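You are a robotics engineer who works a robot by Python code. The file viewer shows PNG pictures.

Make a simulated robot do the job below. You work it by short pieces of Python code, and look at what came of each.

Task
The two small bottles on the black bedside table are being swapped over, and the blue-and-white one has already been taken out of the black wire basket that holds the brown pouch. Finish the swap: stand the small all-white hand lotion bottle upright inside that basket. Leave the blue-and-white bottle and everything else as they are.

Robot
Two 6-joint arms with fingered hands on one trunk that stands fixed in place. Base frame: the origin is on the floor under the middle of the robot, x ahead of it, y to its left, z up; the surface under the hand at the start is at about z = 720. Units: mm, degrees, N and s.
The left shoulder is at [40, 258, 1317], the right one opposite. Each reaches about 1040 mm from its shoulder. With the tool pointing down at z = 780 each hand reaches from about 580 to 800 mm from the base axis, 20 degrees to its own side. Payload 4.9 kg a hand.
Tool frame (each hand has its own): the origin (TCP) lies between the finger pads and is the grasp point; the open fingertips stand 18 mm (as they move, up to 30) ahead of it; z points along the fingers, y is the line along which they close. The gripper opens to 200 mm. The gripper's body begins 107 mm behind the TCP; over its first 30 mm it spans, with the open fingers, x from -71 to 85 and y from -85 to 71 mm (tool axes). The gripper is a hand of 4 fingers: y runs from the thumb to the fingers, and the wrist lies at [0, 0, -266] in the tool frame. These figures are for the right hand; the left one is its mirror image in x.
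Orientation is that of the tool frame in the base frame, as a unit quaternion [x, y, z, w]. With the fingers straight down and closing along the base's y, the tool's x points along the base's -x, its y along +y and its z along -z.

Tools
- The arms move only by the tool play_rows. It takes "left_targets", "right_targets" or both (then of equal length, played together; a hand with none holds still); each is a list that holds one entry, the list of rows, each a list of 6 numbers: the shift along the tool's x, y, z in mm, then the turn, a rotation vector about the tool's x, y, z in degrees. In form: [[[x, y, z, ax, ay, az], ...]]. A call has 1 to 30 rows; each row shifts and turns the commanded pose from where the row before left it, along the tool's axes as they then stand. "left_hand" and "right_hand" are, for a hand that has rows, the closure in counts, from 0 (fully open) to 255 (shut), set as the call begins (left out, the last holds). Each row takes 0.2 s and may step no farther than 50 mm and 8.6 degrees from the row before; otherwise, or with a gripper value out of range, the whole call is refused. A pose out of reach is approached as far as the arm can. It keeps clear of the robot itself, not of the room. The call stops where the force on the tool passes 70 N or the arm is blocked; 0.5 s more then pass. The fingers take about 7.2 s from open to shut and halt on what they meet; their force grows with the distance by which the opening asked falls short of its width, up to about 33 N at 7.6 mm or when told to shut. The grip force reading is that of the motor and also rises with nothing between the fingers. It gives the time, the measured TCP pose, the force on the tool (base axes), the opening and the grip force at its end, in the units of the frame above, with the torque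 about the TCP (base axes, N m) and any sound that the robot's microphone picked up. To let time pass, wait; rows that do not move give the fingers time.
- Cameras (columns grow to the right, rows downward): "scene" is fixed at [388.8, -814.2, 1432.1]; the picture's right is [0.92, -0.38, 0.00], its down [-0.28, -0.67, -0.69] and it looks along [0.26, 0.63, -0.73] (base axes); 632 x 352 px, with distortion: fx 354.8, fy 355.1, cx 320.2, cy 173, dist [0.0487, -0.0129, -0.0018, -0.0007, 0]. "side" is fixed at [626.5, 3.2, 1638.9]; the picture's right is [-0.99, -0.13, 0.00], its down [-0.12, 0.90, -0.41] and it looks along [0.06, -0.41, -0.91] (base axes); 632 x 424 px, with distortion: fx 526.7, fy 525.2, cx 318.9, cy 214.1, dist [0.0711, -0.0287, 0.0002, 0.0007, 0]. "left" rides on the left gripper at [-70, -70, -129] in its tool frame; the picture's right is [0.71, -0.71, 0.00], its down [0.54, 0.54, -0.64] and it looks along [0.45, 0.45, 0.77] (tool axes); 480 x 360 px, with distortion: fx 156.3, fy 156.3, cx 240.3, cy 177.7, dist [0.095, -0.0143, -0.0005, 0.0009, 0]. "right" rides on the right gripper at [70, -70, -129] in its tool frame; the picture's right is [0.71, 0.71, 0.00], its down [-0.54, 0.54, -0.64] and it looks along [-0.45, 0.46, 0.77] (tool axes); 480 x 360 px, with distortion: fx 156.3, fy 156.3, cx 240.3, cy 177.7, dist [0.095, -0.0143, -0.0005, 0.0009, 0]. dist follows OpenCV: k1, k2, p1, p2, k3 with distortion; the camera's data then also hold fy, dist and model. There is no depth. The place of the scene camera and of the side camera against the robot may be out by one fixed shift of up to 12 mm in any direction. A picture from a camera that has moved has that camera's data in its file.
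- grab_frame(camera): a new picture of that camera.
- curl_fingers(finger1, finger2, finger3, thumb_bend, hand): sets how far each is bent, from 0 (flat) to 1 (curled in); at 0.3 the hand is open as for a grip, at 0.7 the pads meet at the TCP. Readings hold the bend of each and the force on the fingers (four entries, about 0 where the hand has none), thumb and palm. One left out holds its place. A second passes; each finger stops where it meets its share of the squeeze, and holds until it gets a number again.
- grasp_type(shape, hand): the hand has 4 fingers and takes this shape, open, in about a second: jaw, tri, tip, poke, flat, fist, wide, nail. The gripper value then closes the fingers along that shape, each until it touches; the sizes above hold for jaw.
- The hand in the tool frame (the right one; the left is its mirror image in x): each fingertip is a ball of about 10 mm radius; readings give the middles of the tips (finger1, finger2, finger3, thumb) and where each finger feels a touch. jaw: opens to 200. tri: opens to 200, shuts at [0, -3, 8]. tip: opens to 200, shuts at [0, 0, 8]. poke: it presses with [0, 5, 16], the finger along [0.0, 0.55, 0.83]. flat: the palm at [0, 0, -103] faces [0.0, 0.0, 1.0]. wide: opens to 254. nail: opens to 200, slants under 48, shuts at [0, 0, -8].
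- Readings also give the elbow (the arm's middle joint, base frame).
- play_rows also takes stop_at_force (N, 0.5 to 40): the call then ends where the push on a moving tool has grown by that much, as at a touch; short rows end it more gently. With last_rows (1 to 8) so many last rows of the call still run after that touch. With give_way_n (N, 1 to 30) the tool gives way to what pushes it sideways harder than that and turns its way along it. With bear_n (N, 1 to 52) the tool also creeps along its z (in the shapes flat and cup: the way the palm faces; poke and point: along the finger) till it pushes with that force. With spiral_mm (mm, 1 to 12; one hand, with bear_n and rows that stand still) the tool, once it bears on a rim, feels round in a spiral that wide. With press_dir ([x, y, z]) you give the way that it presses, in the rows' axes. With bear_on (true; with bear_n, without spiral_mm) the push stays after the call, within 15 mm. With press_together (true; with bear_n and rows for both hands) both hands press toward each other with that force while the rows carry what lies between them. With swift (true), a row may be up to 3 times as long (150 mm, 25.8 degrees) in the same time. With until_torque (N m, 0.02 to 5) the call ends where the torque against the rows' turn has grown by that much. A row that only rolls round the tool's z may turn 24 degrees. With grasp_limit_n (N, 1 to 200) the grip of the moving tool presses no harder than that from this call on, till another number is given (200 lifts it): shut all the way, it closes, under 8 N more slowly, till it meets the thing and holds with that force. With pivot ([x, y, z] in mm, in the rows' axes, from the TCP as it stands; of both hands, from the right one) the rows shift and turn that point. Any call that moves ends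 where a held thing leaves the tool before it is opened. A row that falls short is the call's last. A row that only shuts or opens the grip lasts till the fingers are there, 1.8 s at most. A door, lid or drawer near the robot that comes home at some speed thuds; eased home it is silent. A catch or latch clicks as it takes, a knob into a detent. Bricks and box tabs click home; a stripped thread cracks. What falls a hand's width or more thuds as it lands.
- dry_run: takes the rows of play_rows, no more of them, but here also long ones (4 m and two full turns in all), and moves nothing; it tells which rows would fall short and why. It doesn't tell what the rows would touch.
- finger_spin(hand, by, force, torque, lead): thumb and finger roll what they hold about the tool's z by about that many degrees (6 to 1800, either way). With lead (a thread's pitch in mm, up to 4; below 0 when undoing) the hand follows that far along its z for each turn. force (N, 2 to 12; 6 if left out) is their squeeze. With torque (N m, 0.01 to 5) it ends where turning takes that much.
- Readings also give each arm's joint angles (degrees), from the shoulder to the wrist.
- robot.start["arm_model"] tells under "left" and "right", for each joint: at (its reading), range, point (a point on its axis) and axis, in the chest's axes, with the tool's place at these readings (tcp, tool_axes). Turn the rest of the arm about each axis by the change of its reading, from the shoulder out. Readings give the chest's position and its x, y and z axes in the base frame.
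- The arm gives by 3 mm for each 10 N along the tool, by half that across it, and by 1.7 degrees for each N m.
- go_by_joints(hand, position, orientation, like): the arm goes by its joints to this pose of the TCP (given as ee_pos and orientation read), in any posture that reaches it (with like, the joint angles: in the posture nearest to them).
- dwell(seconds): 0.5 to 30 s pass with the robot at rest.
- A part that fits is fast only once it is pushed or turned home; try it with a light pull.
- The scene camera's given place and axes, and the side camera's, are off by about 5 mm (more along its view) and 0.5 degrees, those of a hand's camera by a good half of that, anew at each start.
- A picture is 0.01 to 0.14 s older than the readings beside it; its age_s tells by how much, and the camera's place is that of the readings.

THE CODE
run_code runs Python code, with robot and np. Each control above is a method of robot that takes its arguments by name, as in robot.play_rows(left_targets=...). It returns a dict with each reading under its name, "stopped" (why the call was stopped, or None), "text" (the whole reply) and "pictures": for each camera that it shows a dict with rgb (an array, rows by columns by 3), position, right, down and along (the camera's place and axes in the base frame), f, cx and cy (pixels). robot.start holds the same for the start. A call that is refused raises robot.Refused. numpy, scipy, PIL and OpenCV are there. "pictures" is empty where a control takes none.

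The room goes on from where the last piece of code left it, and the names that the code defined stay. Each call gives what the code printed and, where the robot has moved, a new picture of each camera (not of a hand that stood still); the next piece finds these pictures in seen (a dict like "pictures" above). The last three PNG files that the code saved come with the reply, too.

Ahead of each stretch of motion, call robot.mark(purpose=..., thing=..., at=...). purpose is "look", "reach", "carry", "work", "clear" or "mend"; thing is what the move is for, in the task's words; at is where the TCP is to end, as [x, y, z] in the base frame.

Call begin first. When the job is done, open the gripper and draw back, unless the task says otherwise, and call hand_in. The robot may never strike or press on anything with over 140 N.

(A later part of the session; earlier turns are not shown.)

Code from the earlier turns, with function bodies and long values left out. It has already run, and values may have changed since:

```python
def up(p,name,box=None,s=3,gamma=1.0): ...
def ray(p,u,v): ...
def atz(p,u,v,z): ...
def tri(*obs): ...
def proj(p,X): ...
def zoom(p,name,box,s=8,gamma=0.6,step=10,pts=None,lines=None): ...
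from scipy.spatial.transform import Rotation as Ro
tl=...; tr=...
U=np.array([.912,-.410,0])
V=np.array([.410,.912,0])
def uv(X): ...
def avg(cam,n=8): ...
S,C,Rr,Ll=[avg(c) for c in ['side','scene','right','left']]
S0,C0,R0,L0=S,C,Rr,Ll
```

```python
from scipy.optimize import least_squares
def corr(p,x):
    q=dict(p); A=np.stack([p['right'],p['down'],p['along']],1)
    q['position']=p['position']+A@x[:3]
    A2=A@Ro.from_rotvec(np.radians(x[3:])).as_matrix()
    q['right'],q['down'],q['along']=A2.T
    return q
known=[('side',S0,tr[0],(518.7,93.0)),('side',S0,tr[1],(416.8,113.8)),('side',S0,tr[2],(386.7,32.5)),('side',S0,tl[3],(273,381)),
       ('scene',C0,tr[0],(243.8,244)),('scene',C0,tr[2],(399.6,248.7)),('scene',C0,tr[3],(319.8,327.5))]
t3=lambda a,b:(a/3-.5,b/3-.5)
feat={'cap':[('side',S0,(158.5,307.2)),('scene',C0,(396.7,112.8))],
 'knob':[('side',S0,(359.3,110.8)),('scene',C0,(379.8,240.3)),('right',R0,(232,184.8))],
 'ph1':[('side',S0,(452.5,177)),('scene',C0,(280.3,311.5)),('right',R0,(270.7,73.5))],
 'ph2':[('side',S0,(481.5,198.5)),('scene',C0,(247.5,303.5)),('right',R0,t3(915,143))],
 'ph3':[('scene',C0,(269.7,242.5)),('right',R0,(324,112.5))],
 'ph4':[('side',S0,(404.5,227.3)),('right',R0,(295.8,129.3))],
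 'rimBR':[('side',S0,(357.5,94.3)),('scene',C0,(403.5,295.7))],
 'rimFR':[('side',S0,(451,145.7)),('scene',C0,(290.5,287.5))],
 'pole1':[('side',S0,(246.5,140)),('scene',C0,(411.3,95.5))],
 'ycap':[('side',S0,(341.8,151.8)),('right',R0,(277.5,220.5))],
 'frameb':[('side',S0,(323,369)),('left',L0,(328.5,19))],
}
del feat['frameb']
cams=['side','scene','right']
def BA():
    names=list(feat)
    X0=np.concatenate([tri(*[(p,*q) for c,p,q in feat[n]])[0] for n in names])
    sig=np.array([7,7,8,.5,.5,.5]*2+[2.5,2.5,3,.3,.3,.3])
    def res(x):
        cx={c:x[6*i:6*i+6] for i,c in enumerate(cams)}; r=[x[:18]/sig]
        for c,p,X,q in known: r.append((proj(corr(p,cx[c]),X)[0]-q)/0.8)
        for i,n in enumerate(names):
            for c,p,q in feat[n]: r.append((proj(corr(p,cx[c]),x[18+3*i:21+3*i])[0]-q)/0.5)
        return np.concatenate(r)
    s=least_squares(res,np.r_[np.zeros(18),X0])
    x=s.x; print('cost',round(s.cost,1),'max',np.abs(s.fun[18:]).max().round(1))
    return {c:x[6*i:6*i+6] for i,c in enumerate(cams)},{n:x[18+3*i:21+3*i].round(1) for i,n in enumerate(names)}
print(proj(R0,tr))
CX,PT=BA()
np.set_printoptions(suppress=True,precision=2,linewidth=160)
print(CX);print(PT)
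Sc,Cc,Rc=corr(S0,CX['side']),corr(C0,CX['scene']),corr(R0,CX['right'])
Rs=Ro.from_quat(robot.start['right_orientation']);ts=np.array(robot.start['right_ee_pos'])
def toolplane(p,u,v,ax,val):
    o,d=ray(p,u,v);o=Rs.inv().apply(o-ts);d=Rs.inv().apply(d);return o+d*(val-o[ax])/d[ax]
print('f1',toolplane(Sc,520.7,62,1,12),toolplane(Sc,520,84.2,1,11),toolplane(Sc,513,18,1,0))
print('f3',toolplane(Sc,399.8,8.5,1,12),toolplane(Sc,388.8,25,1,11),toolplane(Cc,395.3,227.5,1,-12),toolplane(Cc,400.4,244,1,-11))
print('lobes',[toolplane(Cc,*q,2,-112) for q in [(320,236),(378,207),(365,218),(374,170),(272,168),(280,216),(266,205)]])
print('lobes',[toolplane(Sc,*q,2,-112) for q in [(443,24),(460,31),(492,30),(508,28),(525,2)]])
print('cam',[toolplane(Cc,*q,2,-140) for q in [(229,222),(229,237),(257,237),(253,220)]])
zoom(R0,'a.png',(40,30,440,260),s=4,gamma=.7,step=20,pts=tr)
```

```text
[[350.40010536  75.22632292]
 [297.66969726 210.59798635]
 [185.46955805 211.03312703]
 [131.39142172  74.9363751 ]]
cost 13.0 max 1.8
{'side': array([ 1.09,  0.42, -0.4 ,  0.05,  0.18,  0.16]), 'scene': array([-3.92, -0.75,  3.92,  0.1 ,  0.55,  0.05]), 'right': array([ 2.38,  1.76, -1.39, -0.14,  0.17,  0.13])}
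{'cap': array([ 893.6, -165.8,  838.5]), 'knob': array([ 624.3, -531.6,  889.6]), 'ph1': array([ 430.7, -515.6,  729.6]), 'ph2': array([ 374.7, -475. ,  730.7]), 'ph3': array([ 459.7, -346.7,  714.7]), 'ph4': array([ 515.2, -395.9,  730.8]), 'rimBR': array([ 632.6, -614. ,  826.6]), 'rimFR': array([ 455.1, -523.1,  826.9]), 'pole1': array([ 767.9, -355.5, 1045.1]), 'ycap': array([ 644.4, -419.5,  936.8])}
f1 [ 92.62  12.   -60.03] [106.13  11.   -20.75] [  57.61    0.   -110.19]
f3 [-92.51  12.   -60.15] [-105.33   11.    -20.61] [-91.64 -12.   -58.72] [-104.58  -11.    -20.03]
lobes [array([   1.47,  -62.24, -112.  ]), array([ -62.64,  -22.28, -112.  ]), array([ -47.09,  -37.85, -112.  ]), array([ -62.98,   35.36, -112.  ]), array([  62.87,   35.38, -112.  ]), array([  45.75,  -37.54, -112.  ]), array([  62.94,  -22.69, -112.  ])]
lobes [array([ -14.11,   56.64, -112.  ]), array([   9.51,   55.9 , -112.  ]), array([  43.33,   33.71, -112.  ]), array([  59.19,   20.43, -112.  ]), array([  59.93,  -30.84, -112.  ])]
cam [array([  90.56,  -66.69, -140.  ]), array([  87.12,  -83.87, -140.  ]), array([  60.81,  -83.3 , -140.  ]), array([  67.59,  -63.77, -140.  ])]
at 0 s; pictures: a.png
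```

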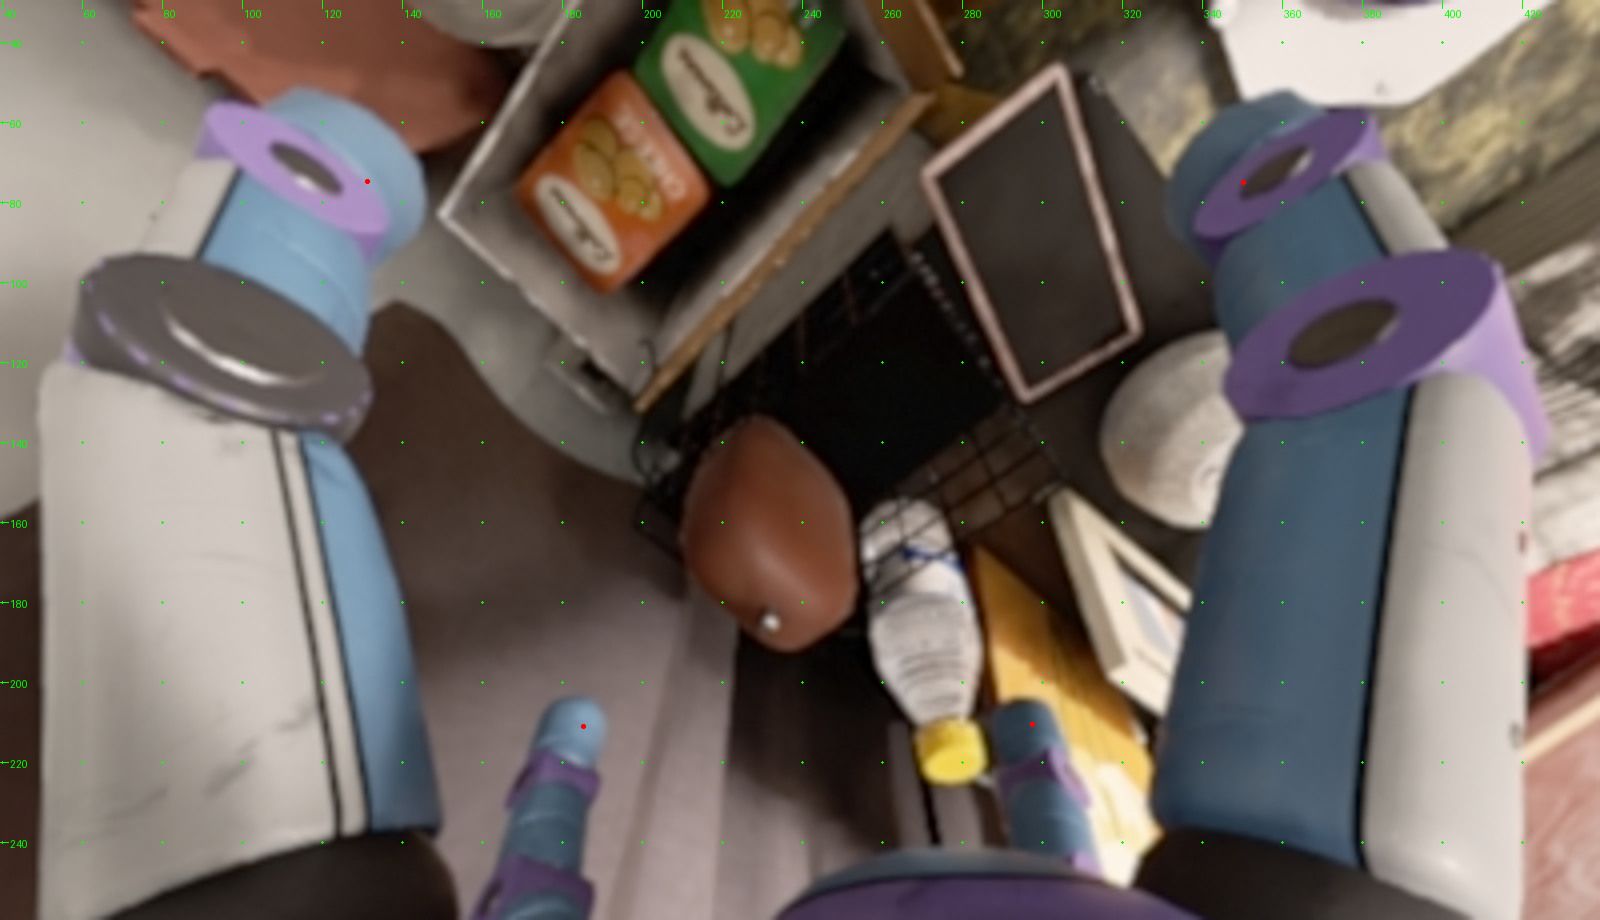

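```python
AM=robot.start['arm_model'];CH=np.array([0,0,1317.])
def rotm(a,deg):
    a=np.array(a,float);a=a/np.linalg.norm(a);t=np.radians(deg)
    K=np.array([[0,-a[2],a[1]],[a[2],0,-a[0]],[-a[1],a[0],0]]);return np.eye(3)+np.sin(t)*K+(1-np.cos(t))*K@K
IDX=[0,1,3,4,5,6]
def fk(h,q):
    m=AM[h];R=np.eye(3);t=np.zeros(3);pts=[]
    for k,i in enumerate(IDX):
        p=np.array(m['point'][i]);pts.append(R@p+t+CH)
        Ri=rotm(m['axis'][i],q[k]-m['at'][i]);t=R@(p-Ri@p)+t;R=R@Ri
    return R@np.array(m['tcp'])+t+CH,R@np.array(m['tool_axes']).T,np.array(pts)
def ik(h,p,R,q0):
    rg=np.array(AM[h]['range'])[IDX]
    def r(q):
        a,b,_=fk(h,q);return np.r_[a-p,300*Ro.from_matrix(b@R.T).as_rotvec()]
    s=least_squares(r,np.clip(q0,rg[:,0]+.01,rg[:,1]-.01),bounds=(rg[:,0],rg[:,1]),max_nfev=60)
    return s.x,np.linalg.norm(s.fun)
qR=np.array(AM['right']['at'])[IDX];qL=np.array(AM['left']['at'])[IDX]
for e in [2,10,15,20,25,30,35,40,50]:
    q=qR.copy();q[2]=e;pts=fk('right',q)[2];print(e,np.linalg.norm(pts[4]-pts[1]).round(1),end='; ')
def orient(yaw,tilt,roll=0):
    # roll 0: tool x down/back, y left
    y,t=np.radians([yaw,tilt]);f=np.array([np.cos(y),np.sin(y),0]);l=np.array([-np.sin(y),np.cos(y),0])
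    z=f*np.sin(t)+np.array([0,0,-np.cos(t)]);x=np.cross(l,z)
    return np.stack([x,l,z],1)@rotm([0,0,1],roll)
def finger(r):
    base=np.array([55,-115.]);L=np.interp(r,[10,110],[131,134.7]);tip=np.array([r,-115+np.sqrt(L*L-(r-55)**2)])
    c=(tip-base)/L;n=np.array([c[1],-c[0]]);bow=np.interp(r,[10,110],[18,11.5])
    return base,base+c*.48*L+n*bow,base+c*.79*L+n*bow*.67,tip
def handsph(rs):
    out=[]
    for k,(d,r) in enumerate(zip([(1,0),(0,1),(-1,0),(0,-1)],rs)):
        J=finger(r);rad=[15,14,12,10]
        for i in range(3):
            for s in np.linspace(0,1,6):
                a=J[i]*(1-s)+J[i+1]*s;out.append([a[0]*d[0],a[0]*d[1],a[1],rad[i]*(1-s)+rad[i+1]*s])
    for a in np.radians(np.arange(0,360,30)):
        out.append([50*np.cos(a),50*np.sin(a),-122,22]);out.append([35*np.cos(a),35*np.sin(a),-148,22])
    out+=[[0,0,-175,38],[0,0,-205,45],[0,0,-266,66],[74,-74,-137,21],[55,-55,-135,12]]
    return np.array(out)
def sdbox(X,c,A,h):
    q=np.abs((X-c)@A)-h;return np.linalg.norm(np.maximum(q,0),axis=1)+np.minimum(q.max(1),0)
def sdcyl(X,c,r,z0,z1):
    q=np.stack([np.linalg.norm(X[:,:2]-c,axis=1)-r,np.abs(X[:,2]-(z0+z1)/2)-(z1-z0)/2],1);return np.linalg.norm(np.maximum(q,0),axis=1)+np.minimum(q.max(1),0)
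print()
print('canvas',tri((Sc,319.3,142.2),(Cc,372,127.3)),tri((Sc,326,145),(Cc,366.3,127.5)))
for z in [1020]: print(atz(Sc,241.3,262.5,z),atz(Sc,248.5,265.5,z),atz(Sc,326,145,z),atz(Sc,319.3,142.2,z))
print(atz(Sc,287,330,722),atz(Sc,340.5,238,722))
print('frame top',tri((Sc,365,218),(Rc,316.5,198)),atz(Sc,323,369,722))
print('pot',[atz(Sc,*q,722) for q in [(242.5,372),(253,346)]])
for z in [800,820,840,860]: print(z,[atz(Sc,*q,z)[:2] for q in [(211.5,345),(220,327),(234,332.5),(227,351)]])
```

```text
2 772.0; 10 773.8; 15 772.9; 20 770.7; 25 766.9; 30 761.7; 35 755.1; 40 747.0; 50 726.5; 
canvas (array([ 674.2, -381.3, 1018.2]), [0.2, 0.2]) (array([ 664.4, -378. , 1018.3]), [0.4, 0.4])
[ 747.1 -195.  1020. ] [ 737.57 -192.31 1020.  ] [ 664.62 -377.12 1020.  ] [ 674.29 -380.36 1020.  ]
[ 703.63 -179.79  722.  ] [ 631.2  -362.34  722.  ]
frame top (array([ 596.4, -335.6,  885.9]), [0.4, 0.4]) [ 633.62 -123.51  722.  ]
pot [array([ 766.38, -101.42,  722.  ]), array([ 756.9 , -145.52,  722.  ])]
800 [array([ 810.11, -126.21]), array([ 802.93, -155.33]), array([ 779.26, -149.62]), array([ 784.3 , -120.25])]
820 [array([ 805.7 , -123.11]), array([ 798.7 , -151.54]), array([ 775.59, -145.97]), array([ 780.51, -117.3 ])]
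840 [array([ 801.3 , -120.02]), array([ 794.47, -147.75]), array([ 771.93, -142.32]), array([ 776.73, -114.34])]
860 [array([ 796.9 , -116.93]), array([ 790.23, -143.96]), array([ 768.26, -138.66]), array([ 772.94, -111.39])]
at 0 s; pictures: none, as the robot has not moved
```

```python
def mkbox(b0,b1,t0,th):
    b0,b1,t0=map(np.array,(b0,b1,t0));a=b1-b0;la=np.linalg.norm(a);a=a/la;c=t0-b0;c=c-a*(c@a);lc=np.linalg.norm(c);c/=lc;n=np.cross(a,c)
    if n@U<0:n=-n
    return b0+a*la/2+c*lc/2+n*th/2,np.stack([a,c,n],1),np.array([la/2+1,lc/2,th/2])
canv=mkbox([703.6,-179.8,722],[631.2,-362.3,722],[737.6,-192.3,1020],12)
frm=mkbox([633.6,-123.5,722],[556,-318,722],[660,-134,886],15)
Ac=rotm([0,0,1],-13)
OB={'canvas':lambda X:sdbox(X,*canv),'frame':lambda X:sdbox(X,*frm),
 'trunk':lambda X:sdbox(X,np.array([785,-130,785]),Ac,np.array([17,17,65])),
 'arms':lambda X:sdbox(X,np.array([785,-130,775]),Ac,np.array([10,43,55])),
 'curtain':lambda X:930-X@U,
 'pole':lambda X:sdcyl(X,np.array([768,-355]),8,720,1300),
 'shade':lambda X:sdcyl(X,np.array([768,-340]),90,1280,1500),
 'water':lambda X:sdcyl(X,np.array([644,-420]),33,720,937),
 'blue':lambda X:sdcyl(X,np.array([664,-9]),23,720,840)}
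def clear(p,R,sph,ob=None):
    X=sph[:,:3]@R.T+p
    return {k:float((f(X)-sph[:,3]).min().round()) for k,f in (ob or OB).items()}
def armsph(h,q):
    pts=fk(h,q)[2];o=[]
    for a,b in [(1,2),(2,3),(3,4)]:
        for s in np.linspace(0,1,8): o.append([*(pts[a]*(1-s)+pts[b]*s),55])
    return np.array(o)
G=np.array([893.6,-165.8,830])
sph=handsph([40,40,40,40])
for yaw in [-20,-25,-30,-35,-38,-41,-44]:
    for tilt in [34,37,40,43,46,50,55]:
        R=orient(yaw,tilt,180);p=G-13*R[:,2];w=p-266*R[:,2];d=np.linalg.norm(w-[40,-258.1,1317])
        if d>776: continue
        q,e=ik('right',p,R,[50,0,30,0,60,0]);c=clear(p,R,sph);ca=clear(np.zeros(3),np.eye(3),armsph('right',q))
        print(yaw,tilt,round(d),q.round(),round(e,1),{k:v for k,v in c.items() if v<60},ca['canvas'])
```

```text
-20 34 766 [ 56. -11.  26. 136.  64. -69.] 0.0 {'canvas': 24.0, 'trunk': -5.0, 'arms': 9.0, 'curtain': 2.0} 35.0
-20 37 759 [ 52. -12.  32. 134.  63. -69.] 0.0 {'canvas': 24.0, 'trunk': -10.0, 'arms': 6.0, 'curtain': 3.0} 35.0
-20 40 753 [ 49. -12.  36. 131.  61. -67.] 0.0 {'canvas': 25.0, 'trunk': -13.0, 'arms': 3.0, 'curtain': 4.0} 37.0
-20 43 748 [ 47. -13.  39. 129.  59. -66.] 0.0 {'canvas': 23.0, 'trunk': -14.0, 'arms': 1.0, 'curtain': 6.0} 40.0
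-20 46 744 [ 44. -13.  41. 127.  56. -63.] 0.0 {'canvas': 21.0, 'trunk': -16.0, 'arms': -3.0, 'curtain': 7.0} 45.0
-20 50 740 [ 42. -14.  43. 123.  53. -59.] 0.0 {'canvas': 18.0, 'trunk': -23.0, 'arms': -8.0, 'curtain': 9.0} 53.0
-20 55 738 [ 39. -15.  45. 117.  48. -52.] 0.0 {'canvas': 17.0, 'frame': 49.0, 'trunk': -24.0, 'arms': -13.0, 'curtain': 12.0} 62.0
-25 34 773 [ 63. -12.  14. 133.  60. -58.] 0.0 {'canvas': 35.0, 'trunk': -4.0, 'arms': 10.0, 'curtain': 2.0} 46.0
-25 37 767 [ 56. -13.  24. 130.  63. -60.] 0.0 {'canvas': 33.0, 'trunk': -9.0, 'arms': 7.0, 'curtain': 3.0} 48.0
-25 40 762 [ 53. -13.  30. 127.  62. -59.] 0.0 {'canvas': 31.0, 'trunk': -12.0, 'arms': 4.0, 'curtain': 4.0} 50.0
-25 43 758 [ 50. -14.  33. 124.  60. -57.] 0.0 {'canvas': 29.0, 'trunk': -12.0, 'arms': 2.0, 'curtain': 6.0} 54.0
-25 46 754 [ 48. -14.  36. 121.  58. -54.] 0.0 {'canvas': 28.0, 'trunk': -16.0, 'arms': -3.0, 'curtain': 7.0} 59.0
-25 50 751 [ 45. -15.  38. 116.  55. -50.] 0.0 {'canvas': 26.0, 'trunk': -20.0, 'arms': -6.0, 'curtain': 9.0} 66.0
-25 55 749 [ 42. -16.  39. 109.  51. -43.] 0.0 {'canvas': 23.0, 'frame': 59.0, 'trunk': -19.0, 'arms': -13.0, 'curtain': 11.0} 75.0
-30 40 772 [ 59. -14.  18. 122.  61. -47.] 0.0 {'canvas': 38.0, 'trunk': -9.0, 'arms': 6.0, 'curtain': 4.0} 62.0
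-30 43 768 [ 55. -14.  24. 119.  61. -47.] 0.0 {'canvas': 36.0, 'trunk': -10.0, 'arms': 3.0, 'curtain': 6.0} 68.0
-30 46 765 [ 52. -15.  27. 115.  59. -45.] 0.0 {'canvas': 34.0, 'trunk': -11.0, 'arms': -1.0, 'curtain': 7.0} 73.0
-30 50 762 [ 50. -16.  29. 110.  57. -41.] 0.0 {'canvas': 32.0, 'trunk': -11.0, 'arms': -4.0, 'curtain': 9.0} 80.0
-30 55 761 [ 47. -16.  30. 102.  55. -34.] 0.0 {'canvas': 31.0, 'trunk': -11.0, 'arms': -12.0, 'curtain': 12.0} 89.0
-35 50 775 [ 60. -16.  10. 104.  57. -25.] 1.6 {'canvas': 40.0, 'trunk': -3.0, 'arms': -2.0, 'curtain': 9.0} 93.0
-35 55 775 [ 59. -17.  10.  95.  56. -18.] 1.4 {'canvas': 40.0, 'trunk': -3.0, 'arms': -10.0, 'curtain': 12.0} 103.0
at 0 s; pictures: none, as the robot has not moved
```

```python
sph=handsph([37,37,37,37])
for yaw in [0,-5,-10,-15,-20,-24,-28]:
    for tilt in np.arange(24,50,.5):
        R=orient(yaw,tilt,180);p=G-13*R[:,2];w=p-266*R[:,2];d=np.linalg.norm(w-[40,-258.1,1317])
        if d<770: break
    for roll in [135,150,165,180,195,210,225]:
        R=orient(yaw,tilt,roll)
        q,e=ik('right',p,R,[55,-12,30,130,60,-60+roll-180]);c=clear(p,R,sph);ca=clear(np.zeros(3),np.eye(3),armsph('right',q))
        print(yaw,tilt,roll,round(d),q.round(),round(e,1),{k:v for k,v in c.items() if v<60},ca['canvas'])
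zoom(C0,'a.png',(378,104,412,154),s=24,gamma=1.0,step=5)
zoom(S0,'b.png',(145,292,195,342),s=24,gamma=1.6,step=5)
```

```text
0 27.5 135 769 [  60.   -7.   22.  155.   65. -145.] 0.0 {'canvas': 2.0, 'trunk': 12.0, 'arms': 30.0, 'curtain': 0.0} 12.0
0 27.5 150 769 [  60.   -7.   22.  155.   65. -130.] 0.0 {'canvas': 2.0, 'trunk': 24.0, 'arms': 36.0, 'curtain': 6.0} 12.0
0 27.5 165 769 [  60.   -7.   22.  155.   65. -115.] 0.0 {'canvas': 2.0, 'trunk': 21.0, 'arms': 25.0, 'curtain': 10.0} 12.0
0 27.5 180 769 [  60.   -7.   22.  155.   65. -100.] 0.0 {'canvas': 2.0, 'trunk': 6.0, 'arms': 21.0, 'curtain': 3.0} 12.0
0 27.5 195 769 [ 60.  -7.  22. 155.  65. -85.] 0.0 {'canvas': 2.0, 'trunk': 1.0, 'arms': 20.0, 'curtain': -1.0} 12.0
0 27.5 210 769 [ 60.  -7.  22. 155.  65. -70.] 0.0 {'canvas': 2.0, 'trunk': 4.0, 'arms': 23.0, 'curtain': -2.0} 12.0
0 27.5 225 769 [ 60.  -7.  22. 155.  65. -55.] 0.0 {'canvas': 2.0, 'trunk': 12.0, 'arms': 30.0, 'curtain': 0.0} 12.0
-5 28.0 135 769 [  60.   -8.   22.  151.   65. -138.] 0.0 {'canvas': 6.0, 'trunk': 14.0, 'arms': 32.0, 'curtain': 3.0} 16.0
-5 28.0 150 769 [  60.   -8.   22.  151.   65. -123.] 0.0 {'canvas': 6.0, 'trunk': 29.0, 'arms': 31.0, 'curtain': 9.0} 16.0
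-5 28.0 165 769 [  60.   -8.   22.  151.   65. -108.] 0.0 {'canvas': 6.0, 'trunk': 14.0, 'arms': 22.0, 'curtain': 8.0} 16.0
-5 28.0 180 769 [ 60.  -8.  22. 151.  65. -93.] 0.0 {'canvas': 6.0, 'trunk': 1.0, 'arms': 19.0, 'curtain': 2.0} 16.0
-5 28.0 195 769 [ 60.  -8.  22. 151.  65. -78.] 0.0 {'canvas': 6.0, 'trunk': 1.0, 'arms': 19.0, 'curtain': -1.0} 16.0
-5 28.0 210 769 [ 60.  -8.  22. 151.  65. -63.] 0.0 {'canvas': 6.0, 'trunk': 5.0, 'arms': 24.0, 'curtain': -0.0} 16.0
-5 28.0 225 769 [ 60.  -8.  22. 151.  65. -48.] 0.0 {'canvas': 6.0, 'trunk': 14.0, 'arms': 32.0, 'curtain': 3.0} 16.0
-10 29.0 135 769 [  60.   -9.   22.  147.   64. -130.] 0.0 {'canvas': 11.0, 'trunk': 18.0, 'arms': 33.0, 'curtain': 6.0} 20.0
-10 29.0 150 769 [  60.   -9.   22.  147.   64. -115.] 0.0 {'canvas': 11.0, 'trunk': 23.0, 'arms': 26.0, 'curtain': 12.0} 20.0
-10 29.0 165 769 [  60.   -9.   22.  147.   64. -100.] 0.0 {'canvas': 11.0, 'trunk': 7.0, 'arms': 20.0, 'curtain': 7.0} 20.0
-10 29.0 180 769 [ 60.  -9.  22. 147.  64. -85.] 0.0 {'canvas': 11.0, 'trunk': -1.0, 'arms': 17.0, 'curtain': 2.0} 20.0
-10 29.0 195 769 [ 60.  -9.  22. 147.  64. -70.] 0.0 {'canvas': 11.0, 'trunk': 0.0, 'arms': 19.0, 'curtain': 0.0} 20.0
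-10 29.0 210 769 [ 60.  -9.  22. 147.  64. -55.] 0.0 {'canvas': 11.0, 'trunk': 6.0, 'arms': 24.0, 'curtain': 2.0} 20.0
-10 29.0 225 769 [ 60.  -9.  22. 147.  64. -40.] 0.0 {'canvas': 11.0, 'trunk': 18.0, 'arms': 33.0, 'curtain': 6.0} 20.0
-15 30.5 135 769 [  59.  -10.   22.  143.   64. -123.] 0.0 {'canvas': 17.0, 'trunk': 22.0, 'arms': 32.0, 'curtain': 9.0} 27.0
-15 30.5 150 769 [  59.  -10.   22.  143.   64. -108.] 0.0 {'canvas': 17.0, 'trunk': 15.0, 'arms': 22.0, 'curtain': 11.0} 27.0
-15 30.5 165 769 [ 59. -10.  22. 143.  64. -93.] 0.0 {'canvas': 17.0, 'trunk': 1.0, 'arms': 17.0, 'curtain': 6.0} 27.0
-15 30.5 180 769 [ 59. -10.  22. 143.  64. -78.] 0.0 {'canvas': 17.0, 'trunk': -3.0, 'arms': 15.0, 'curtain': 3.0} 27.0
-15 30.5 195 769 [ 59. -10.  22. 143.  64. -63.] 0.0 {'canvas': 17.0, 'trunk': 0.0, 'arms': 17.0, 'curtain': 2.0} 27.0
-15 30.5 210 769 [ 59. -10.  22. 143.  64. -48.] 0.0 {'canvas': 17.0, 'trunk': 8.0, 'arms': 24.0, 'curtain': 5.0} 27.0
-15 30.5 225 769 [ 59. -10.  22. 143.  64. -33.] 0.0 {'canvas': 17.0, 'trunk': 22.0, 'arms': 32.0, 'curtain': 9.0} 27.0
-20 32.5 135 769 [  59.  -11.   22.  138.   63. -114.] 0.0 {'canvas': 25.0, 'trunk': 23.0, 'arms': 27.0, 'curtain': 12.0} 35.0
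-20 32.5 150 769 [ 59. -11.  22. 138.  63. -99.] 0.0 {'canvas': 25.0, 'trunk': 7.0, 'arms': 18.0, 'curtain': 10.0} 35.0
-20 32.5 165 769 [ 59. -11.  22. 138.  63. -84.] 0.0 {'canvas': 25.0, 'trunk': -3.0, 'arms': 13.0, 'curtain': 6.0} 35.0
-20 32.5 180 769 [ 59. -11.  22. 138.  63. -69.] 0.0 {'canvas': 25.0, 'trunk': -3.0, 'arms': 13.0, 'curtain': 4.0} 35.0
-20 32.5 195 769 [ 59. -11.  22. 138.  63. -54.] 0.0 {'canvas': 25.0, 'trunk': 1.0, 'arms': 16.0, 'curtain': 5.0} 35.0
-20 32.5 210 769 [ 59. -11.  22. 138.  63. -39.] 0.0 {'canvas': 25.0, 'trunk': 12.0, 'arms': 24.0, 'curtain': 7.0} 35.0
-20 32.5 225 769 [ 59. -11.  22. 138.  63. -24.] 0.0 {'canvas': 25.0, 'trunk': 23.0, 'arms': 27.0, 'curtain': 12.0} 35.0
-24 35.0 135 769 [  59.  -12.   22.  132.   63. -107.] 0.0 {'canvas': 34.0, 'trunk': 15.0, 'arms': 22.0, 'curtain': 14.0} 44.0
-24 35.0 150 769 [ 59. -12.  22. 132.  63. -92.] 0.0 {'canvas': 33.0, 'trunk': 1.0, 'arms': 14.0, 'curtain': 9.0} 44.0
-24 35.0 165 769 [ 59. -12.  22. 132.  63. -77.] 0.0 {'canvas': 34.0, 'trunk': -5.0, 'arms': 10.0, 'curtain': 6.0} 44.0
-24 35.0 180 769 [ 59. -12.  22. 132.  63. -62.] 0.0 {'canvas': 33.0, 'trunk': -5.0, 'arms': 10.0, 'curtain': 5.0} 44.0
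-24 35.0 195 769 [ 59. -12.  22. 132.  63. -47.] 0.0 {'canvas': 34.0, 'trunk': -0.0, 'arms': 15.0, 'curtain': 6.0} 44.0
-24 35.0 210 769 [ 59. -12.  22. 132.  63. -32.] 0.0 {'canvas': 33.0, 'trunk': 14.0, 'arms': 23.0, 'curtain': 9.0} 44.0
-24 35.0 225 769 [ 59. -12.  22. 132.  63. -17.] 0.0 {'canvas': 34.0, 'trunk': 15.0, 'arms': 22.0, 'curtain': 14.0} 44.0
-28 38.5 135 770 [ 58. -13.  21. 126.  62. -98.] 0.0 {'canvas': 35.0, 'trunk': 6.0, 'arms': 16.0, 'curtain': 13.0} 56.0
-28 38.5 150 770 [ 58. -13.  21. 126.  62. -83.] 0.0 {'canvas': 35.0, 'trunk': -7.0, 'arms': 9.0, 'curtain': 9.0} 56.0
-28 38.5 165 770 [ 58. -13.  21. 126.  62. -68.] 0.0 {'canvas': 35.0, 'trunk': -10.0, 'arms': 6.0, 'curtain': 7.0} 56.0
-28 38.5 180 770 [ 58. -13.  21. 126.  62. -53.] 0.0 {'canvas': 35.0, 'trunk': -9.0, 'arms': 7.0, 'curtain': 6.0} 56.0
-28 38.5 195 770 [ 58. -13.  21. 126.  62. -38.] 0.0 {'canvas': 35.0, 'trunk': 2.0, 'arms': 13.0, 'curtain': 8.0} 56.0
-28 38.5 210 770 [ 58. -13.  21. 126.  62. -23.] 0.0 {'canvas': 35.0, 'trunk': 18.0, 'arms': 23.0, 'curtain': 12.0} 56.0
-28 38.5 225 770 [ 58. -13.  21. 126.  62.  -8.] 0.0 {'canvas': 35.0, 'trunk': 6.0, 'arms': 16.0, 'curtain': 13.0} 56.0
at 0 s; pictures: a.png, b.png
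```

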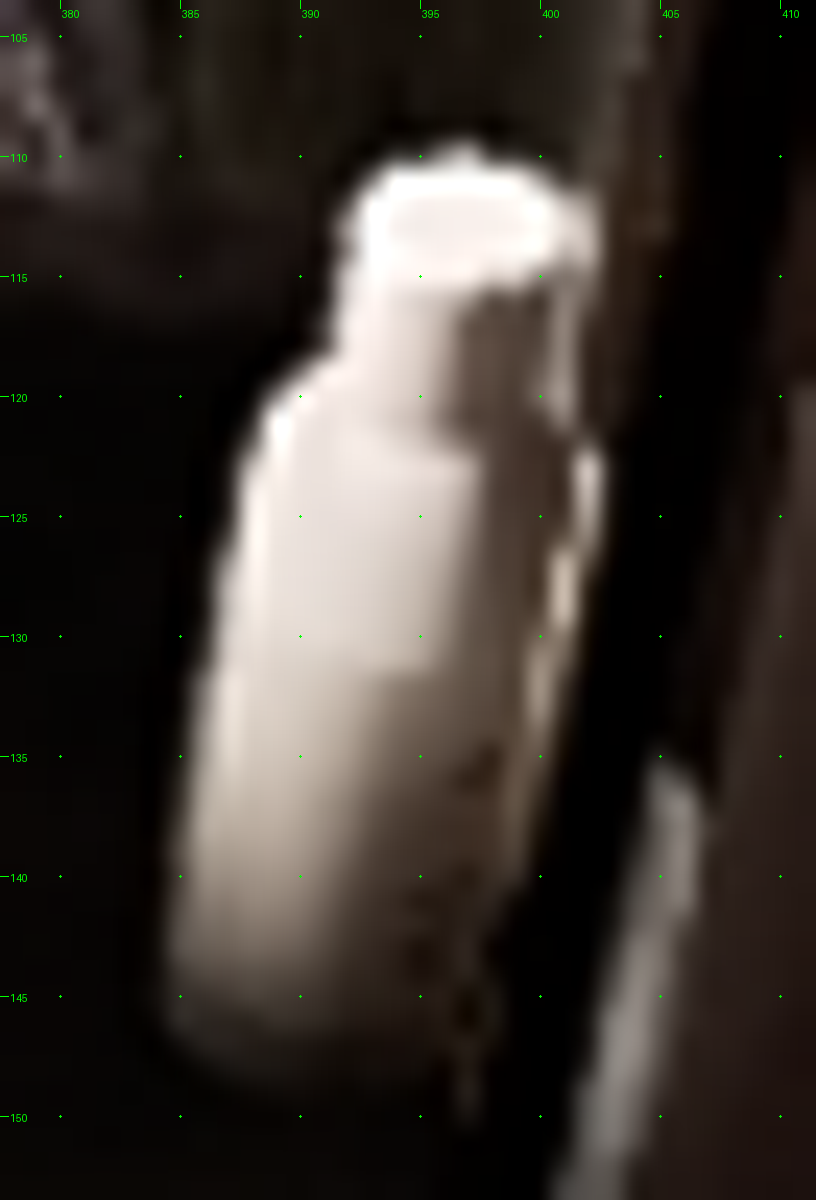

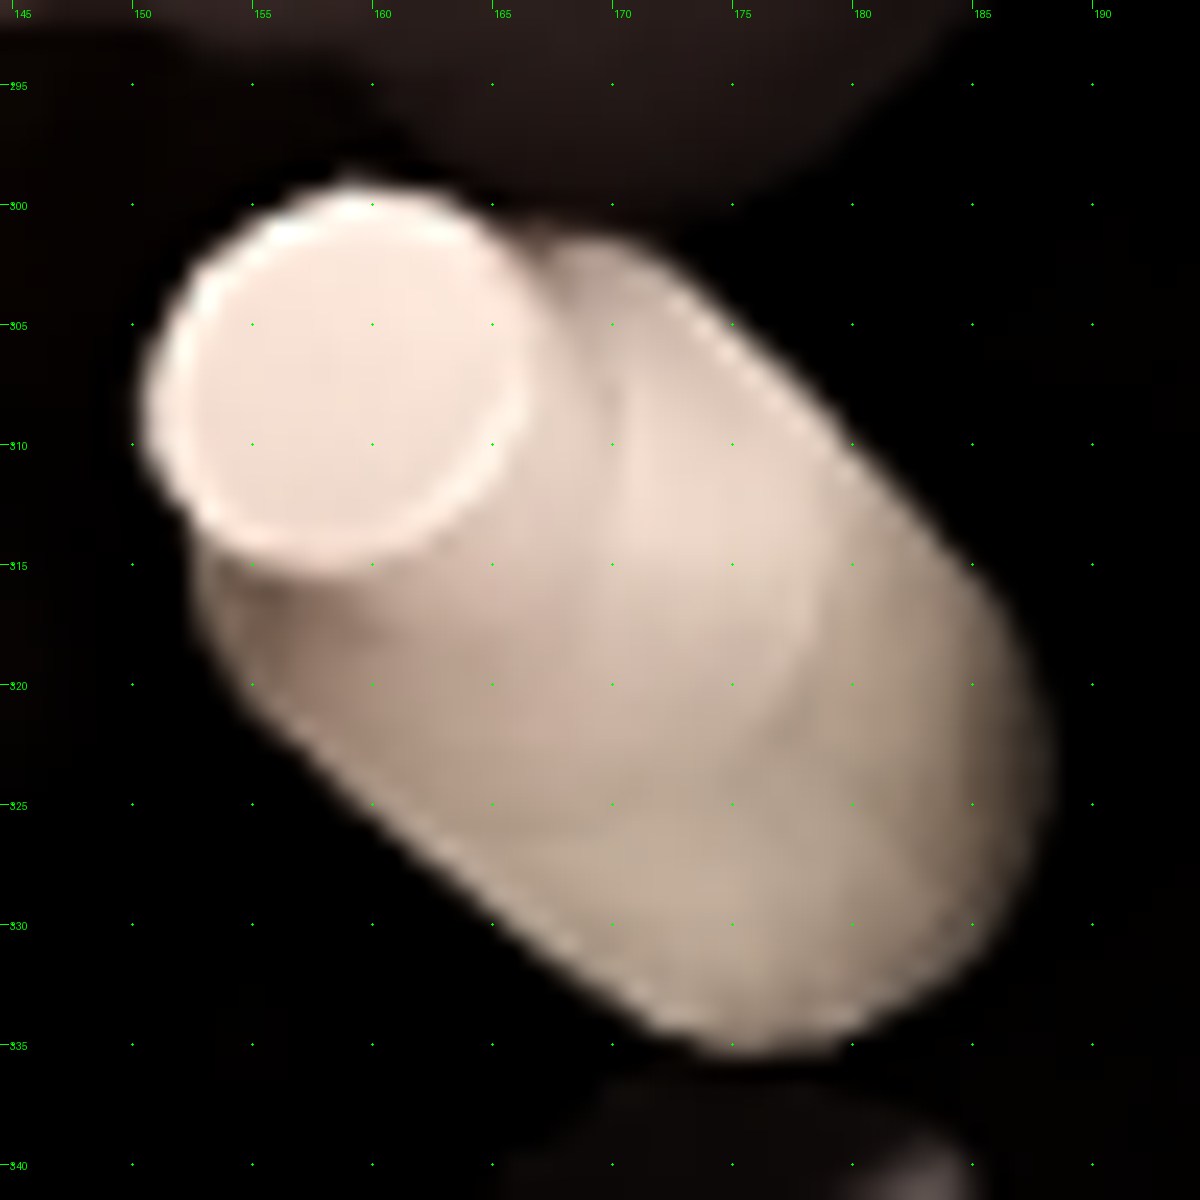

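```python
rng=np.random.default_rng(0)
def allik(h,p,R,n=40):
    rg=np.array(AM[h]['range'])[IDX];S_=[]
    for i in range(n):
        q,e=ik(h,np.array(p,float),R,rng.uniform(rg[:,0],rg[:,1]))
        if e<.5 and not any(np.abs(q-s).max()<2 for s in S_): S_.append(q)
    return np.array(S_)
for roll in [45,135,180,225]:
  for nm,g,yaw in [('grasp',G,-20),('W1',[560,-150,1020],-20),('basket',[545,-490,832],-27),('basket',[545,-490,832],-70),('basket',[545,-490,832],18)]:
    R=orient(yaw,33,roll);print(roll,nm,yaw);print(allik('right',g-13*R[:,2],R,25).round())
```

```text
45 grasp -20
[[ 58. -11.  23. 137.  64. 156.]
 [ 58. -11.  23.  -8. -64.  10.]]
45 W1 -20
[]
45 basket -27
[[-11.  42. 114.  44. -87.  25.]]
45 basket -70
[[   6.   17.  104.   27. -121.   63.]
 [   6.   17.  104.  124.  121.  160.]]
45 basket 18
[[ -50.  112.  105.   58.   -6.   -2.]
 [ -20.   68.  105. -127.   50.  117.]
 [ -20.   68.  105.   80.  -50.  -37.]]
135 grasp -20
[[ 58. -11.  23.  -8. -64. 100.]]
135 W1 -20
[]
135 basket -27
[[-11.  42. 114.  44. -87. 115.]]
135 basket -70
[[   6.   17.  104.   27. -121.  153.]
 [   6.   17.  104.  124.  121. -110.]]
135 basket 18
[[ -20.   68.  105.   80.  -50.   53.]
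 [ -50.  112.  105.   58.   -6.   88.]
 [ -20.   68.  105. -127.   50. -153.]]
180 grasp -20
[[ 58. -11.  23.  -8. -64. 145.]
 [ 58. -11.  23. 137.  64. -69.]]
180 W1 -20
[]
180 basket -27
[[ -58.  138.  114.   32.  -40. -118.]
 [ -11.   42.  114.   44.  -87.  160.]]
180 basket -70
[[   6.   17.  104.   27. -121. -162.]
 [   6.   17.  104.  124.  121.  -65.]]
180 basket 18
[[ -50.  112.  105. -125.    6.  -50.]
 [ -20.   68.  105.   80.  -50.   98.]
 [ -50.  112.  105.   58.   -6.  133.]]
225 grasp -20
[[  58.  -11.   23.  137.   64.  -24.]
 [  58.  -11.   23.   -8.  -64. -170.]]
225 W1 -20
[]
225 basket -27
[[ -11.   42.  114.   44.  -87. -155.]]
225 basket -70
[[   6.   17.  104.   27. -121. -117.]
 [   6.   17.  104.  124.  121.  -20.]]
225 basket 18
[[ -20.   68.  105. -127.   50.  -63.]
 [ -20.   68.  105.   80.  -50.  143.]
 [ -50.  112.  105. -125.    6.   -5.]]
at 0 s; pictures: none, as the robot has not moved
```

```python
from scipy.interpolate import CubicSpline, PchipInterpolator
from scipy.spatial.transform import Slerp
CMD={h:(np.array(robot.start[h+'_ee_pos']),Ro.from_quat(robot.start[h+'_orientation']).as_matrix()) for h in ['left','right']}
def rows_of(start,poses):
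    p,R=start;o=[]
    for p2,R2 in poses:
        o.append([*map(float,R.T@(np.array(p2)-p)),*map(float,Ro.from_matrix(R.T@R2).as_rotvec(degrees=True))]);p,R=np.array(p2),R2
    return o
RG=orient(-20,33,45)
r=robot.dry_run(right_targets=[rows_of(CMD['right'],[([560,-330,1110],orient(-15,20,30)),([720,-170,1100],orient(-15,33,45)),(G-150*RG[:,2],RG),(G-13*RG[:,2]-[0,0,8],RG)])])
print(r['text'])
OB['pouch']=lambda X:sdbox(X,np.array([622,-532,805]),rotm([0,0,1],-27),np.array([36,62,85]))
OB['curtain']=lambda X:np.interp(X@V,[-400,-250,-150,100,200],[780,870,890,915,930])-X@U
so=handsph([110]*4)
for W,yaw,tl_ in [([560,-330,1100],-15,25),([600,-260,1120],-10,30),([660,-200,1120],-10,33),([740,-160,1100],-15,33),([520,-450,1070],-20,20)]:
    R=orient(yaw,tl_,45)
    for q1 in allik('right',W,R,25):
        print(W,q1.round())
        mn={};dev=0
        for s in np.linspace(0,1,21):
            q=qR+(q1-qR)*s;p,Rm,pts=fk('right',q);c=clear(p,Rm,so)
            for k in c: mn[k]=min(mn.get(k,1e9),c[k])
            if round(s*20)%4==0: print('   ',p.round(),Rm[:,2],pts[4].round())
        print({k:v for k,v in mn.items() if v<100})
```

```text
right hand would fall short: row 1, 2, 3, 4 (row 1: joint 2 at its end (1 is at the shoulder); short by 66.0 mm and 7.0 degrees; another posture of the arm reaches the last pose)
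right fingertips at the last pose, as now bent (base frame): [[856.0, -72.0, 785.0], [978.0, -116.0, 868.0], [925.0, -261.0, 868.0], [803.0, -217.0, 784.0]]
[660, -200, 1120] [  33.  -19.  112.   30. -143.   10.]
    [ 496. -564. 1004.] [ 0.  0. -1.] [ 496. -564. 1270.]
    [ 652. -475. 1069.] [ 0.74  0.41 -0.54] [ 456. -583. 1212.]
    [ 724. -529. 1195.] [0.99 0.01 0.14] [ 461. -531. 1159.]
    [ 714. -578. 1161.] [ 0.82 -0.57  0.02] [ 496. -425. 1155.]
    [ 702. -434. 1074.] [ 0.65 -0.52 -0.55] [ 528. -296. 1220.]
    [ 660. -200. 1120.] [ 0.54 -0.09 -0.84] [ 517. -175. 1343.]
{'canvas': -9.0, 'curtain': -83.0, 'pole': -14.0, 'shade': 22.0, 'water': 45.0, 'pouch': 68.0}
[660, -200, 1120] [ 33. -19. 112.  97. 143.  77.]
    [ 496. -564. 1004.] [ 0.  0. -1.] [ 496. -564. 1270.]
    [ 464. -343. 1100.] [ 0.03  0.91 -0.42] [ 456. -583. 1212.]
    [ 437. -344. 1346.] [-0.09  0.7   0.71] [ 461. -531. 1159.]
    [ 407. -548. 1373.] [-0.34 -0.46  0.82] [ 496. -425. 1155.]
    [ 519. -555. 1158.] [-0.03 -0.97 -0.23] [ 528. -296. 1220.]
    [ 660. -200. 1120.] [ 0.54 -0.09 -0.84] [ 517. -175. 1343.]
{'canvas': 69.0, 'curtain': 30.0, 'pole': 41.0, 'shade': 66.0, 'water': 74.0, 'pouch': 77.0}
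[740, -160, 1100] [  40.  -21.   93.   15. -126.    9.]
    [ 496. -564. 1004.] [ 0.  0. -1.] [ 496. -564. 1270.]
    [ 657. -513. 1070.] [ 0.74  0.36 -0.56] [ 460. -609. 1219.]
    [ 738. -576. 1180.] [ 0.99 -0.01  0.11] [ 473. -575. 1152.]
    [ 748. -618. 1142.] [ 0.82 -0.58  0.06] [ 532. -465. 1126.]
    [ 767. -455. 1051.] [ 0.65 -0.57 -0.49] [ 593. -302. 1182.]
    [ 740. -160. 1100.] [ 0.53 -0.14 -0.84] [ 600. -123. 1323.]
{'canvas': -16.0, 'curtain': -143.0, 'pole': -16.0, 'shade': 52.0, 'water': 28.0, 'pouch': 71.0}
[740, -160, 1100] [ 40. -21.  93. 106. 126. 100.]
    [ 496. -564. 1004.] [ 0.  0. -1.] [ 496. -564. 1270.]
    [ 499. -372. 1106.] [ 0.15  0.89 -0.43] [ 460. -609. 1219.]
    [ 498. -391. 1343.] [0.09 0.69 0.72] [ 473. -575. 1152.]
    [ 481. -586. 1357.] [-0.19 -0.46  0.87] [ 532. -465. 1126.]
    [ 602. -564. 1138.] [ 0.03 -0.99 -0.16] [ 593. -302. 1182.]
    [ 740. -160. 1100.] [ 0.53 -0.14 -0.84] [ 600. -123. 1323.]
{'canvas': -9.0, 'curtain': -39.0, 'pole': -2.0, 'shade': 52.0, 'water': 46.0, 'pouch': 83.0}
[520, -450, 1070] [-13. 119. 123. 105. -62.  34.]
    [ 496. -564. 1004.] [ 0.  0. -1.] [ 496. -564. 1270.]
    [ 580. -422. 1057.] [ 0.34  0.42 -0.84] [ 489. -534. 1280.]
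    [ 659. -375. 1143.] [ 0.68  0.48 -0.56] [ 479. -504. 1291.]
    [ 693. -415. 1176.] [ 0.85  0.22 -0.47] [ 467. -474. 1301.]
    [ 648. -461. 1132.] [ 0.74 -0.06 -0.67] [ 452. -446. 1311.]
    [ 520. -450. 1070.] [ 0.32 -0.12 -0.94] [ 435. -419. 1320.]
{'canvas': 68.0, 'curtain': -11.0, 'pole': 17.0, 'shade': -6.0, 'water': 79.0, 'pouch': 94.0}
[520, -450, 1070] [  13.   61.  123.  104. -131.   49.]
    [ 496. -564. 1004.] [ 0.  0. -1.] [ 496. -564. 1270.]
    [ 637. -440. 1093.] [ 0.62  0.44 -0.65] [ 472. -557. 1266.]
    [ 716. -486. 1224.] [ 0.97  0.18 -0.15] [ 458. -535. 1265.]
    [ 695. -580. 1209.] [ 0.93 -0.29 -0.24] [ 450. -502. 1273.]
    [ 614. -551. 1108.] [ 0.64 -0.34 -0.69] [ 443. -462. 1291.]
    [ 520. -450. 1070.] [ 0.32 -0.12 -0.94] [ 435. -419. 1320.]
{'canvas': 67.0, 'curtain': -97.0, 'pole': 50.0, 'shade': -21.0, 'water': 86.0, 'pouch': 82.0}
at 0 s; pictures: scene, side
```

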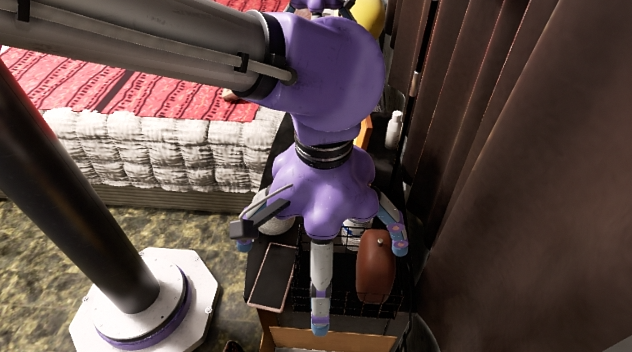

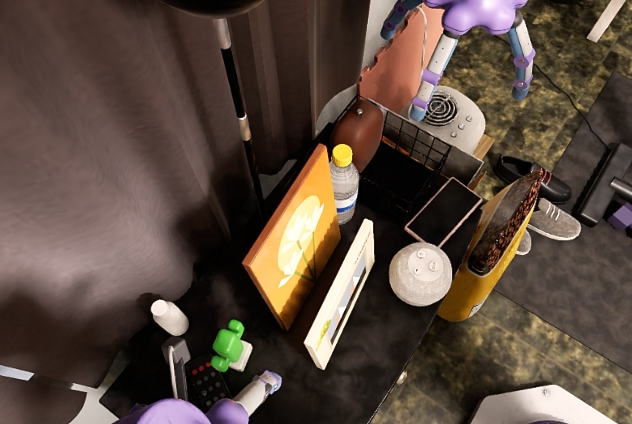

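```python
from scipy.optimize import minimize
def clr(p,R,sph):
    X=sph[:,:3]@R.T+p
    return min((f(X)-sph[:,3]).min() for f in OB.values())
OB['table']=lambda X:X[:,2]-830
W2=np.array([700,-200,1110.]);RW2=orient(-10,33,45)
ang=lambda A,B:np.degrees(np.arccos(np.clip((np.trace(A.T@B)-1)/2,-1,1)))
def evalq(qb,qa=qR,sp=so,n=9):
    F=[fk('right',qa+(qb-qa)*s)[:2] for s in np.linspace(0,1,n)]
    L=sum(np.linalg.norm(F[i+1][0]-F[i][0]) for i in range(n-1));A=sum(ang(F[i][1],F[i+1][1]) for i in range(n-1))
    c=np.array([clr(*f,sp) for f in F])
    return F,L,A,c
def cost(qb):
    F,L,A,c=evalq(qb)
    return L+np.linalg.norm(F[-1][0]-W2)+2.5*(A+ang(F[-1][1],RW2))+.5*(np.maximum(65-c,0)**2).sum()
bnds=[(-60,100),(-15,72),(20,138),(-155,155),(-150,-20),(-165,165)]
for q0 in [[0,60,120,60,-80,10],[-20,70,110,-30,-30,60],[10,20,120,30,-90,20],[-20,50,130,0,-40,40]]:
    s=minimize(cost,q0,bounds=bnds,method='SLSQP',options=dict(maxiter=60));F,L,A,c=evalq(s.x)
    print(s.x.round(),round(s.fun),round(L),round(A),round(ang(F[-1][1],RW2)),c.round())
    for f in F[::2]: print('  ',f[0].round(),f[1][:,2])
```

```text
[  -1.   37.  120.  135.  -34. -116.] 3387 656 156 94 [30. 72. 47. 51. 39. 39. 49. 42. 62.]
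   [ 496. -564. 1004.] [ 0.  0. -1.]
   [ 582. -370. 1079.] [ 0.48  0.73 -0.49]
   [ 663. -390. 1174.] [0.86 0.5  0.05]
   [ 673. -353. 1137.] [ 0.92  0.39 -0.  ]
   [ 594. -186. 1227.] [0.61 0.73 0.3 ]
[-18.  72. 123. -62. -41.  94.] 2683 441 118 80 [30. 50. 44. 47. 51. 60. 46. 51. 61.]
   [ 496. -564. 1004.] [ 0.  0. -1.]
   [ 567. -484.  985.] [ 0.39  0.24 -0.89]
   [ 628. -412. 1036.] [ 0.73  0.4  -0.55]
   [ 656. -381. 1135.] [ 0.93  0.36 -0.08]
   [ 635. -403. 1241.] [0.93 0.11 0.36]
[-29.  72. 138.  41. -20.  20.] 2371 416 98 49 [30. 50. 41. 40. 56. 67. 74. 83. 88.]
   [ 496. -564. 1004.] [ 0.  0. -1.]
   [ 507. -376.  984.] [ 0.22  0.56 -0.8 ]
   [ 533. -271. 1033.] [ 0.5   0.75 -0.44]
   [ 543. -238. 1055.] [ 0.71  0.65 -0.28]
   [ 500. -200. 1032.] [ 0.72  0.58 -0.39]
[-21.  72. 135. -61. -59.  44.] 2573 559 151 106 [30. 64. 46. 47. 56. 56. 58. 60. 61.]
   [ 496. -564. 1004.] [ 0.  0. -1.]
   [ 566. -455.  981.] [ 0.42  0.28 -0.87]
   [ 616. -353. 1052.] [ 0.75  0.47 -0.46]
   [ 619. -312. 1184.] [0.91 0.41 0.09]
   [ 561. -344. 1314.] [0.82 0.08 0.56]
at 0 s; pictures: none, as the robot has not moved
```

```python
sp42=handsph([42]*4)
OB['curtain']=lambda X:np.interp(X@V,[-400,-250,-150,100,200],[820,880,890,915,930])-X@U
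qW2,e=ik('right',W2,RW2,[35,-15,100,25,-130,10]);print(qW2,e)
def cost2(x):
    qa,qb=x[:6],x[6:]
    t=0
    for a,b,n in [(qR,qa,4),(qa,qb,8),(qb,qW2,6)]:
        F,L,A,c=evalq(b,a,sp42,n);t+=L+2.0*A+.3*(np.maximum(60-c,0)**2).sum()
    return t+.002*((qa-qb)**2).sum()
bn=[(-60,100),(103,140),(20,136),(-155,155),(18,150),(-165,165)]+[(-60,100),(-15,72),(20,136),(-155,155),(-150,-20),(-165,165)]
best=[]
for x0 in [[-45,105,110,-87,25,100,-25,65,120,60,-40,-20],[-40,105,110,-40,25,80,0,30,125,40,-80,10]]:
    s=minimize(cost2,x0,bounds=bn,method='SLSQP',options=dict(maxiter=50));best.append(s.x)
    print(s.x.round(),round(s.fun))
    for a,b in [(qR,s.x[:6]),(s.x[:6],s.x[6:]),(s.x[6:],qW2)]:
        F,L,A,c=evalq(b,a,sp42,9);print(round(L),round(A),c.round())
        for f in F[::2]: print('  ',f[0].round(),f[1][:,2])
```

```text
[  36.34  -15.79  104.48   29.33 -136.68    9.16] 6.066915860306318e-13
[-29. 105. 102.  32.  35.  16.   6.  72. 136.  53. -93.  37.] 1467
345 90 [92. 92. 75. 77. 61. 59. 48. 47. 59.]
   [ 496. -564. 1004.] [ 0.  0. -1.]
   [ 513. -453. 1009.] [ 0.1   0.43 -0.9 ]
   [ 554. -383. 1051.] [ 0.29  0.7  -0.66]
   [ 608. -368. 1099.] [ 0.53  0.75 -0.39]
   [ 655. -401. 1124.] [ 0.75  0.62 -0.22]
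146 59 [59. 60. 59. 57. 60. 68. 78. 75. 75.]
   [ 655. -401. 1124.] [ 0.75  0.62 -0.22]
   [ 670. -416. 1114.] [ 0.86  0.39 -0.34]
   [ 665. -428. 1121.] [ 0.89  0.14 -0.42]
   [ 640. -436. 1150.] [ 0.88 -0.09 -0.47]
   [ 597. -446. 1201.] [ 0.84 -0.31 -0.45]
381 47 [75. 72. 68. 65. 62. 46. 22. 40. 61.]
   [ 597. -446. 1201.] [ 0.84 -0.31 -0.45]
   [ 628. -480. 1182.] [ 0.79 -0.39 -0.48]
   [ 659. -452. 1136.] [ 0.71 -0.38 -0.6 ]
   [ 689. -354. 1101.] [ 0.63 -0.26 -0.73]
   [ 700. -200. 1110.] [ 0.54 -0.09 -0.84]
[ -30.  103.  123.   67.   18.  -12.   14.    2.  134.   46. -111.   -0.] 995
390 100 [ 92.  89.  85.  95. 108. 116. 105.  94.  88.]
   [ 496. -564. 1004.] [ 0.  0. -1.]
   [ 501. -389. 1012.] [ 0.1   0.55 -0.83]
   [ 535. -289. 1071.] [ 0.32  0.81 -0.49]
   [ 576. -267. 1107.] [ 0.58  0.77 -0.26]
   [ 585. -271. 1083.] [ 0.72  0.63 -0.29]
150 34 [ 88.  77.  68.  61.  59.  59.  65.  82. 107.]
   [ 585. -271. 1083.] [ 0.72  0.63 -0.29]
   [ 593. -290. 1065.] [ 0.79  0.5  -0.35]
   [ 611. -282. 1064.] [ 0.84  0.37 -0.41]
   [ 626. -255. 1088.] [ 0.85  0.24 -0.47]
   [ 621. -218. 1136.] [ 0.82  0.16 -0.54]
99 28 [107.  94.  80.  70.  63.  58.  57.  58.  61.]
   [ 621. -218. 1136.] [ 0.82  0.16 -0.54]
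   [ 650. -226. 1119.] [ 0.77  0.09 -0.63]
   [ 673. -225. 1108.] [ 0.7   0.03 -0.71]
   [ 689. -216. 1105.] [ 0.62 -0.03 -0.78]
   [ 700. -200. 1110.] [ 0.54 -0.09 -0.84]
at 0 s; pictures: none, as the robot has not moved
```

```python
p0,Rs0=fk('right',qR)[:2]
def cost3(x):
    qa,qb=x[:6],x[6:]
    F,L,A,c=evalq(qb,qa,sp42,9)
    L+=np.linalg.norm(F[0][0]-p0)+np.linalg.norm(F[-1][0]-W2);A+=ang(F[0][1],Rs0)+ang(F[-1][1],RW2)
    return L+2*A+.3*(np.maximum(75-c,0)**2).sum()+.001*((qa-qb)**2).sum()
bn=[(-60,100),(106,140),(20,130),(-155,155),(22,150),(-165,165)]+[(-60,100),(-15,72),(20,132),(-155,155),(-150,-20),(-165,165)]
sol=[]
for x0 in [best[1],[-45,115,115,-20,25,60,0,20,128,50,-90,0]]:
    s=minimize(cost3,x0,bounds=bn,method='SLSQP',options=dict(maxiter=70));sol.append(s.x)
    print(s.x.round(),round(s.fun))
    F,L,A,c=evalq(s.x[6:],s.x[:6],sp42,9);print(round(L),round(A),c.round())
    for f in F: print('  ',f[0].round(),f[1][:,2])
print('bag',tri((Sc,478,272),(Rc,295,25)))
print('pink',tri((L0,247,203),(Rc,475,180)),tri((L0,181,181),(Rc,475,180)))
```

```text
[-33. 106. 124.  95.  22. -42. -13.  72. 124.  84. -23. -25.] 705
16 0 [74. 75. 76. 77. 77. 77. 77. 76. 75.]
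   [ 596. -284. 1074.] [ 0.78  0.55 -0.29]
   [ 594. -286. 1076.] [ 0.78  0.55 -0.3 ]
   [ 593. -287. 1077.] [ 0.77  0.56 -0.31]
   [ 592. -288. 1078.] [ 0.77  0.56 -0.32]
   [ 592. -288. 1079.] [ 0.76  0.56 -0.32]
   [ 593. -287. 1079.] [ 0.76  0.56 -0.33]
   [ 594. -286. 1079.] [ 0.76  0.56 -0.34]
   [ 596. -284. 1080.] [ 0.76  0.55 -0.35]
   [ 599. -281. 1080.] [ 0.76  0.55 -0.36]
[-25. 134. 116. -10.  22.  85. -21.  72. 131.  10. -20.  41.] 732
18 44 [74. 75. 76. 78. 76. 75. 75. 76. 79.]
   [ 588. -293. 1087.] [ 0.43  0.49 -0.76]
   [ 591. -292. 1086.] [ 0.5   0.53 -0.68]
   [ 594. -290. 1086.] [ 0.58  0.56 -0.6 ]
   [ 596. -290. 1086.] [ 0.65  0.56 -0.52]
   [ 597. -289. 1087.] [ 0.71  0.55 -0.44]
   [ 597. -288. 1087.] [ 0.77  0.52 -0.37]
   [ 596. -287. 1087.] [ 0.81  0.49 -0.32]
   [ 594. -286. 1087.] [ 0.86  0.44 -0.27]
   [ 591. -283. 1087.] [ 0.89  0.39 -0.24]
bag (array([ 308.4, -439.8,  423.9]), [11.3, 11.3])
pink (array([513.8, 512.1, 566.3]), [8.0, 8.0]) (array([662.5, 336.5, 682.3]), [171.2, 171.2])
at 0 s; pictures: none, as the robot has not moved
```

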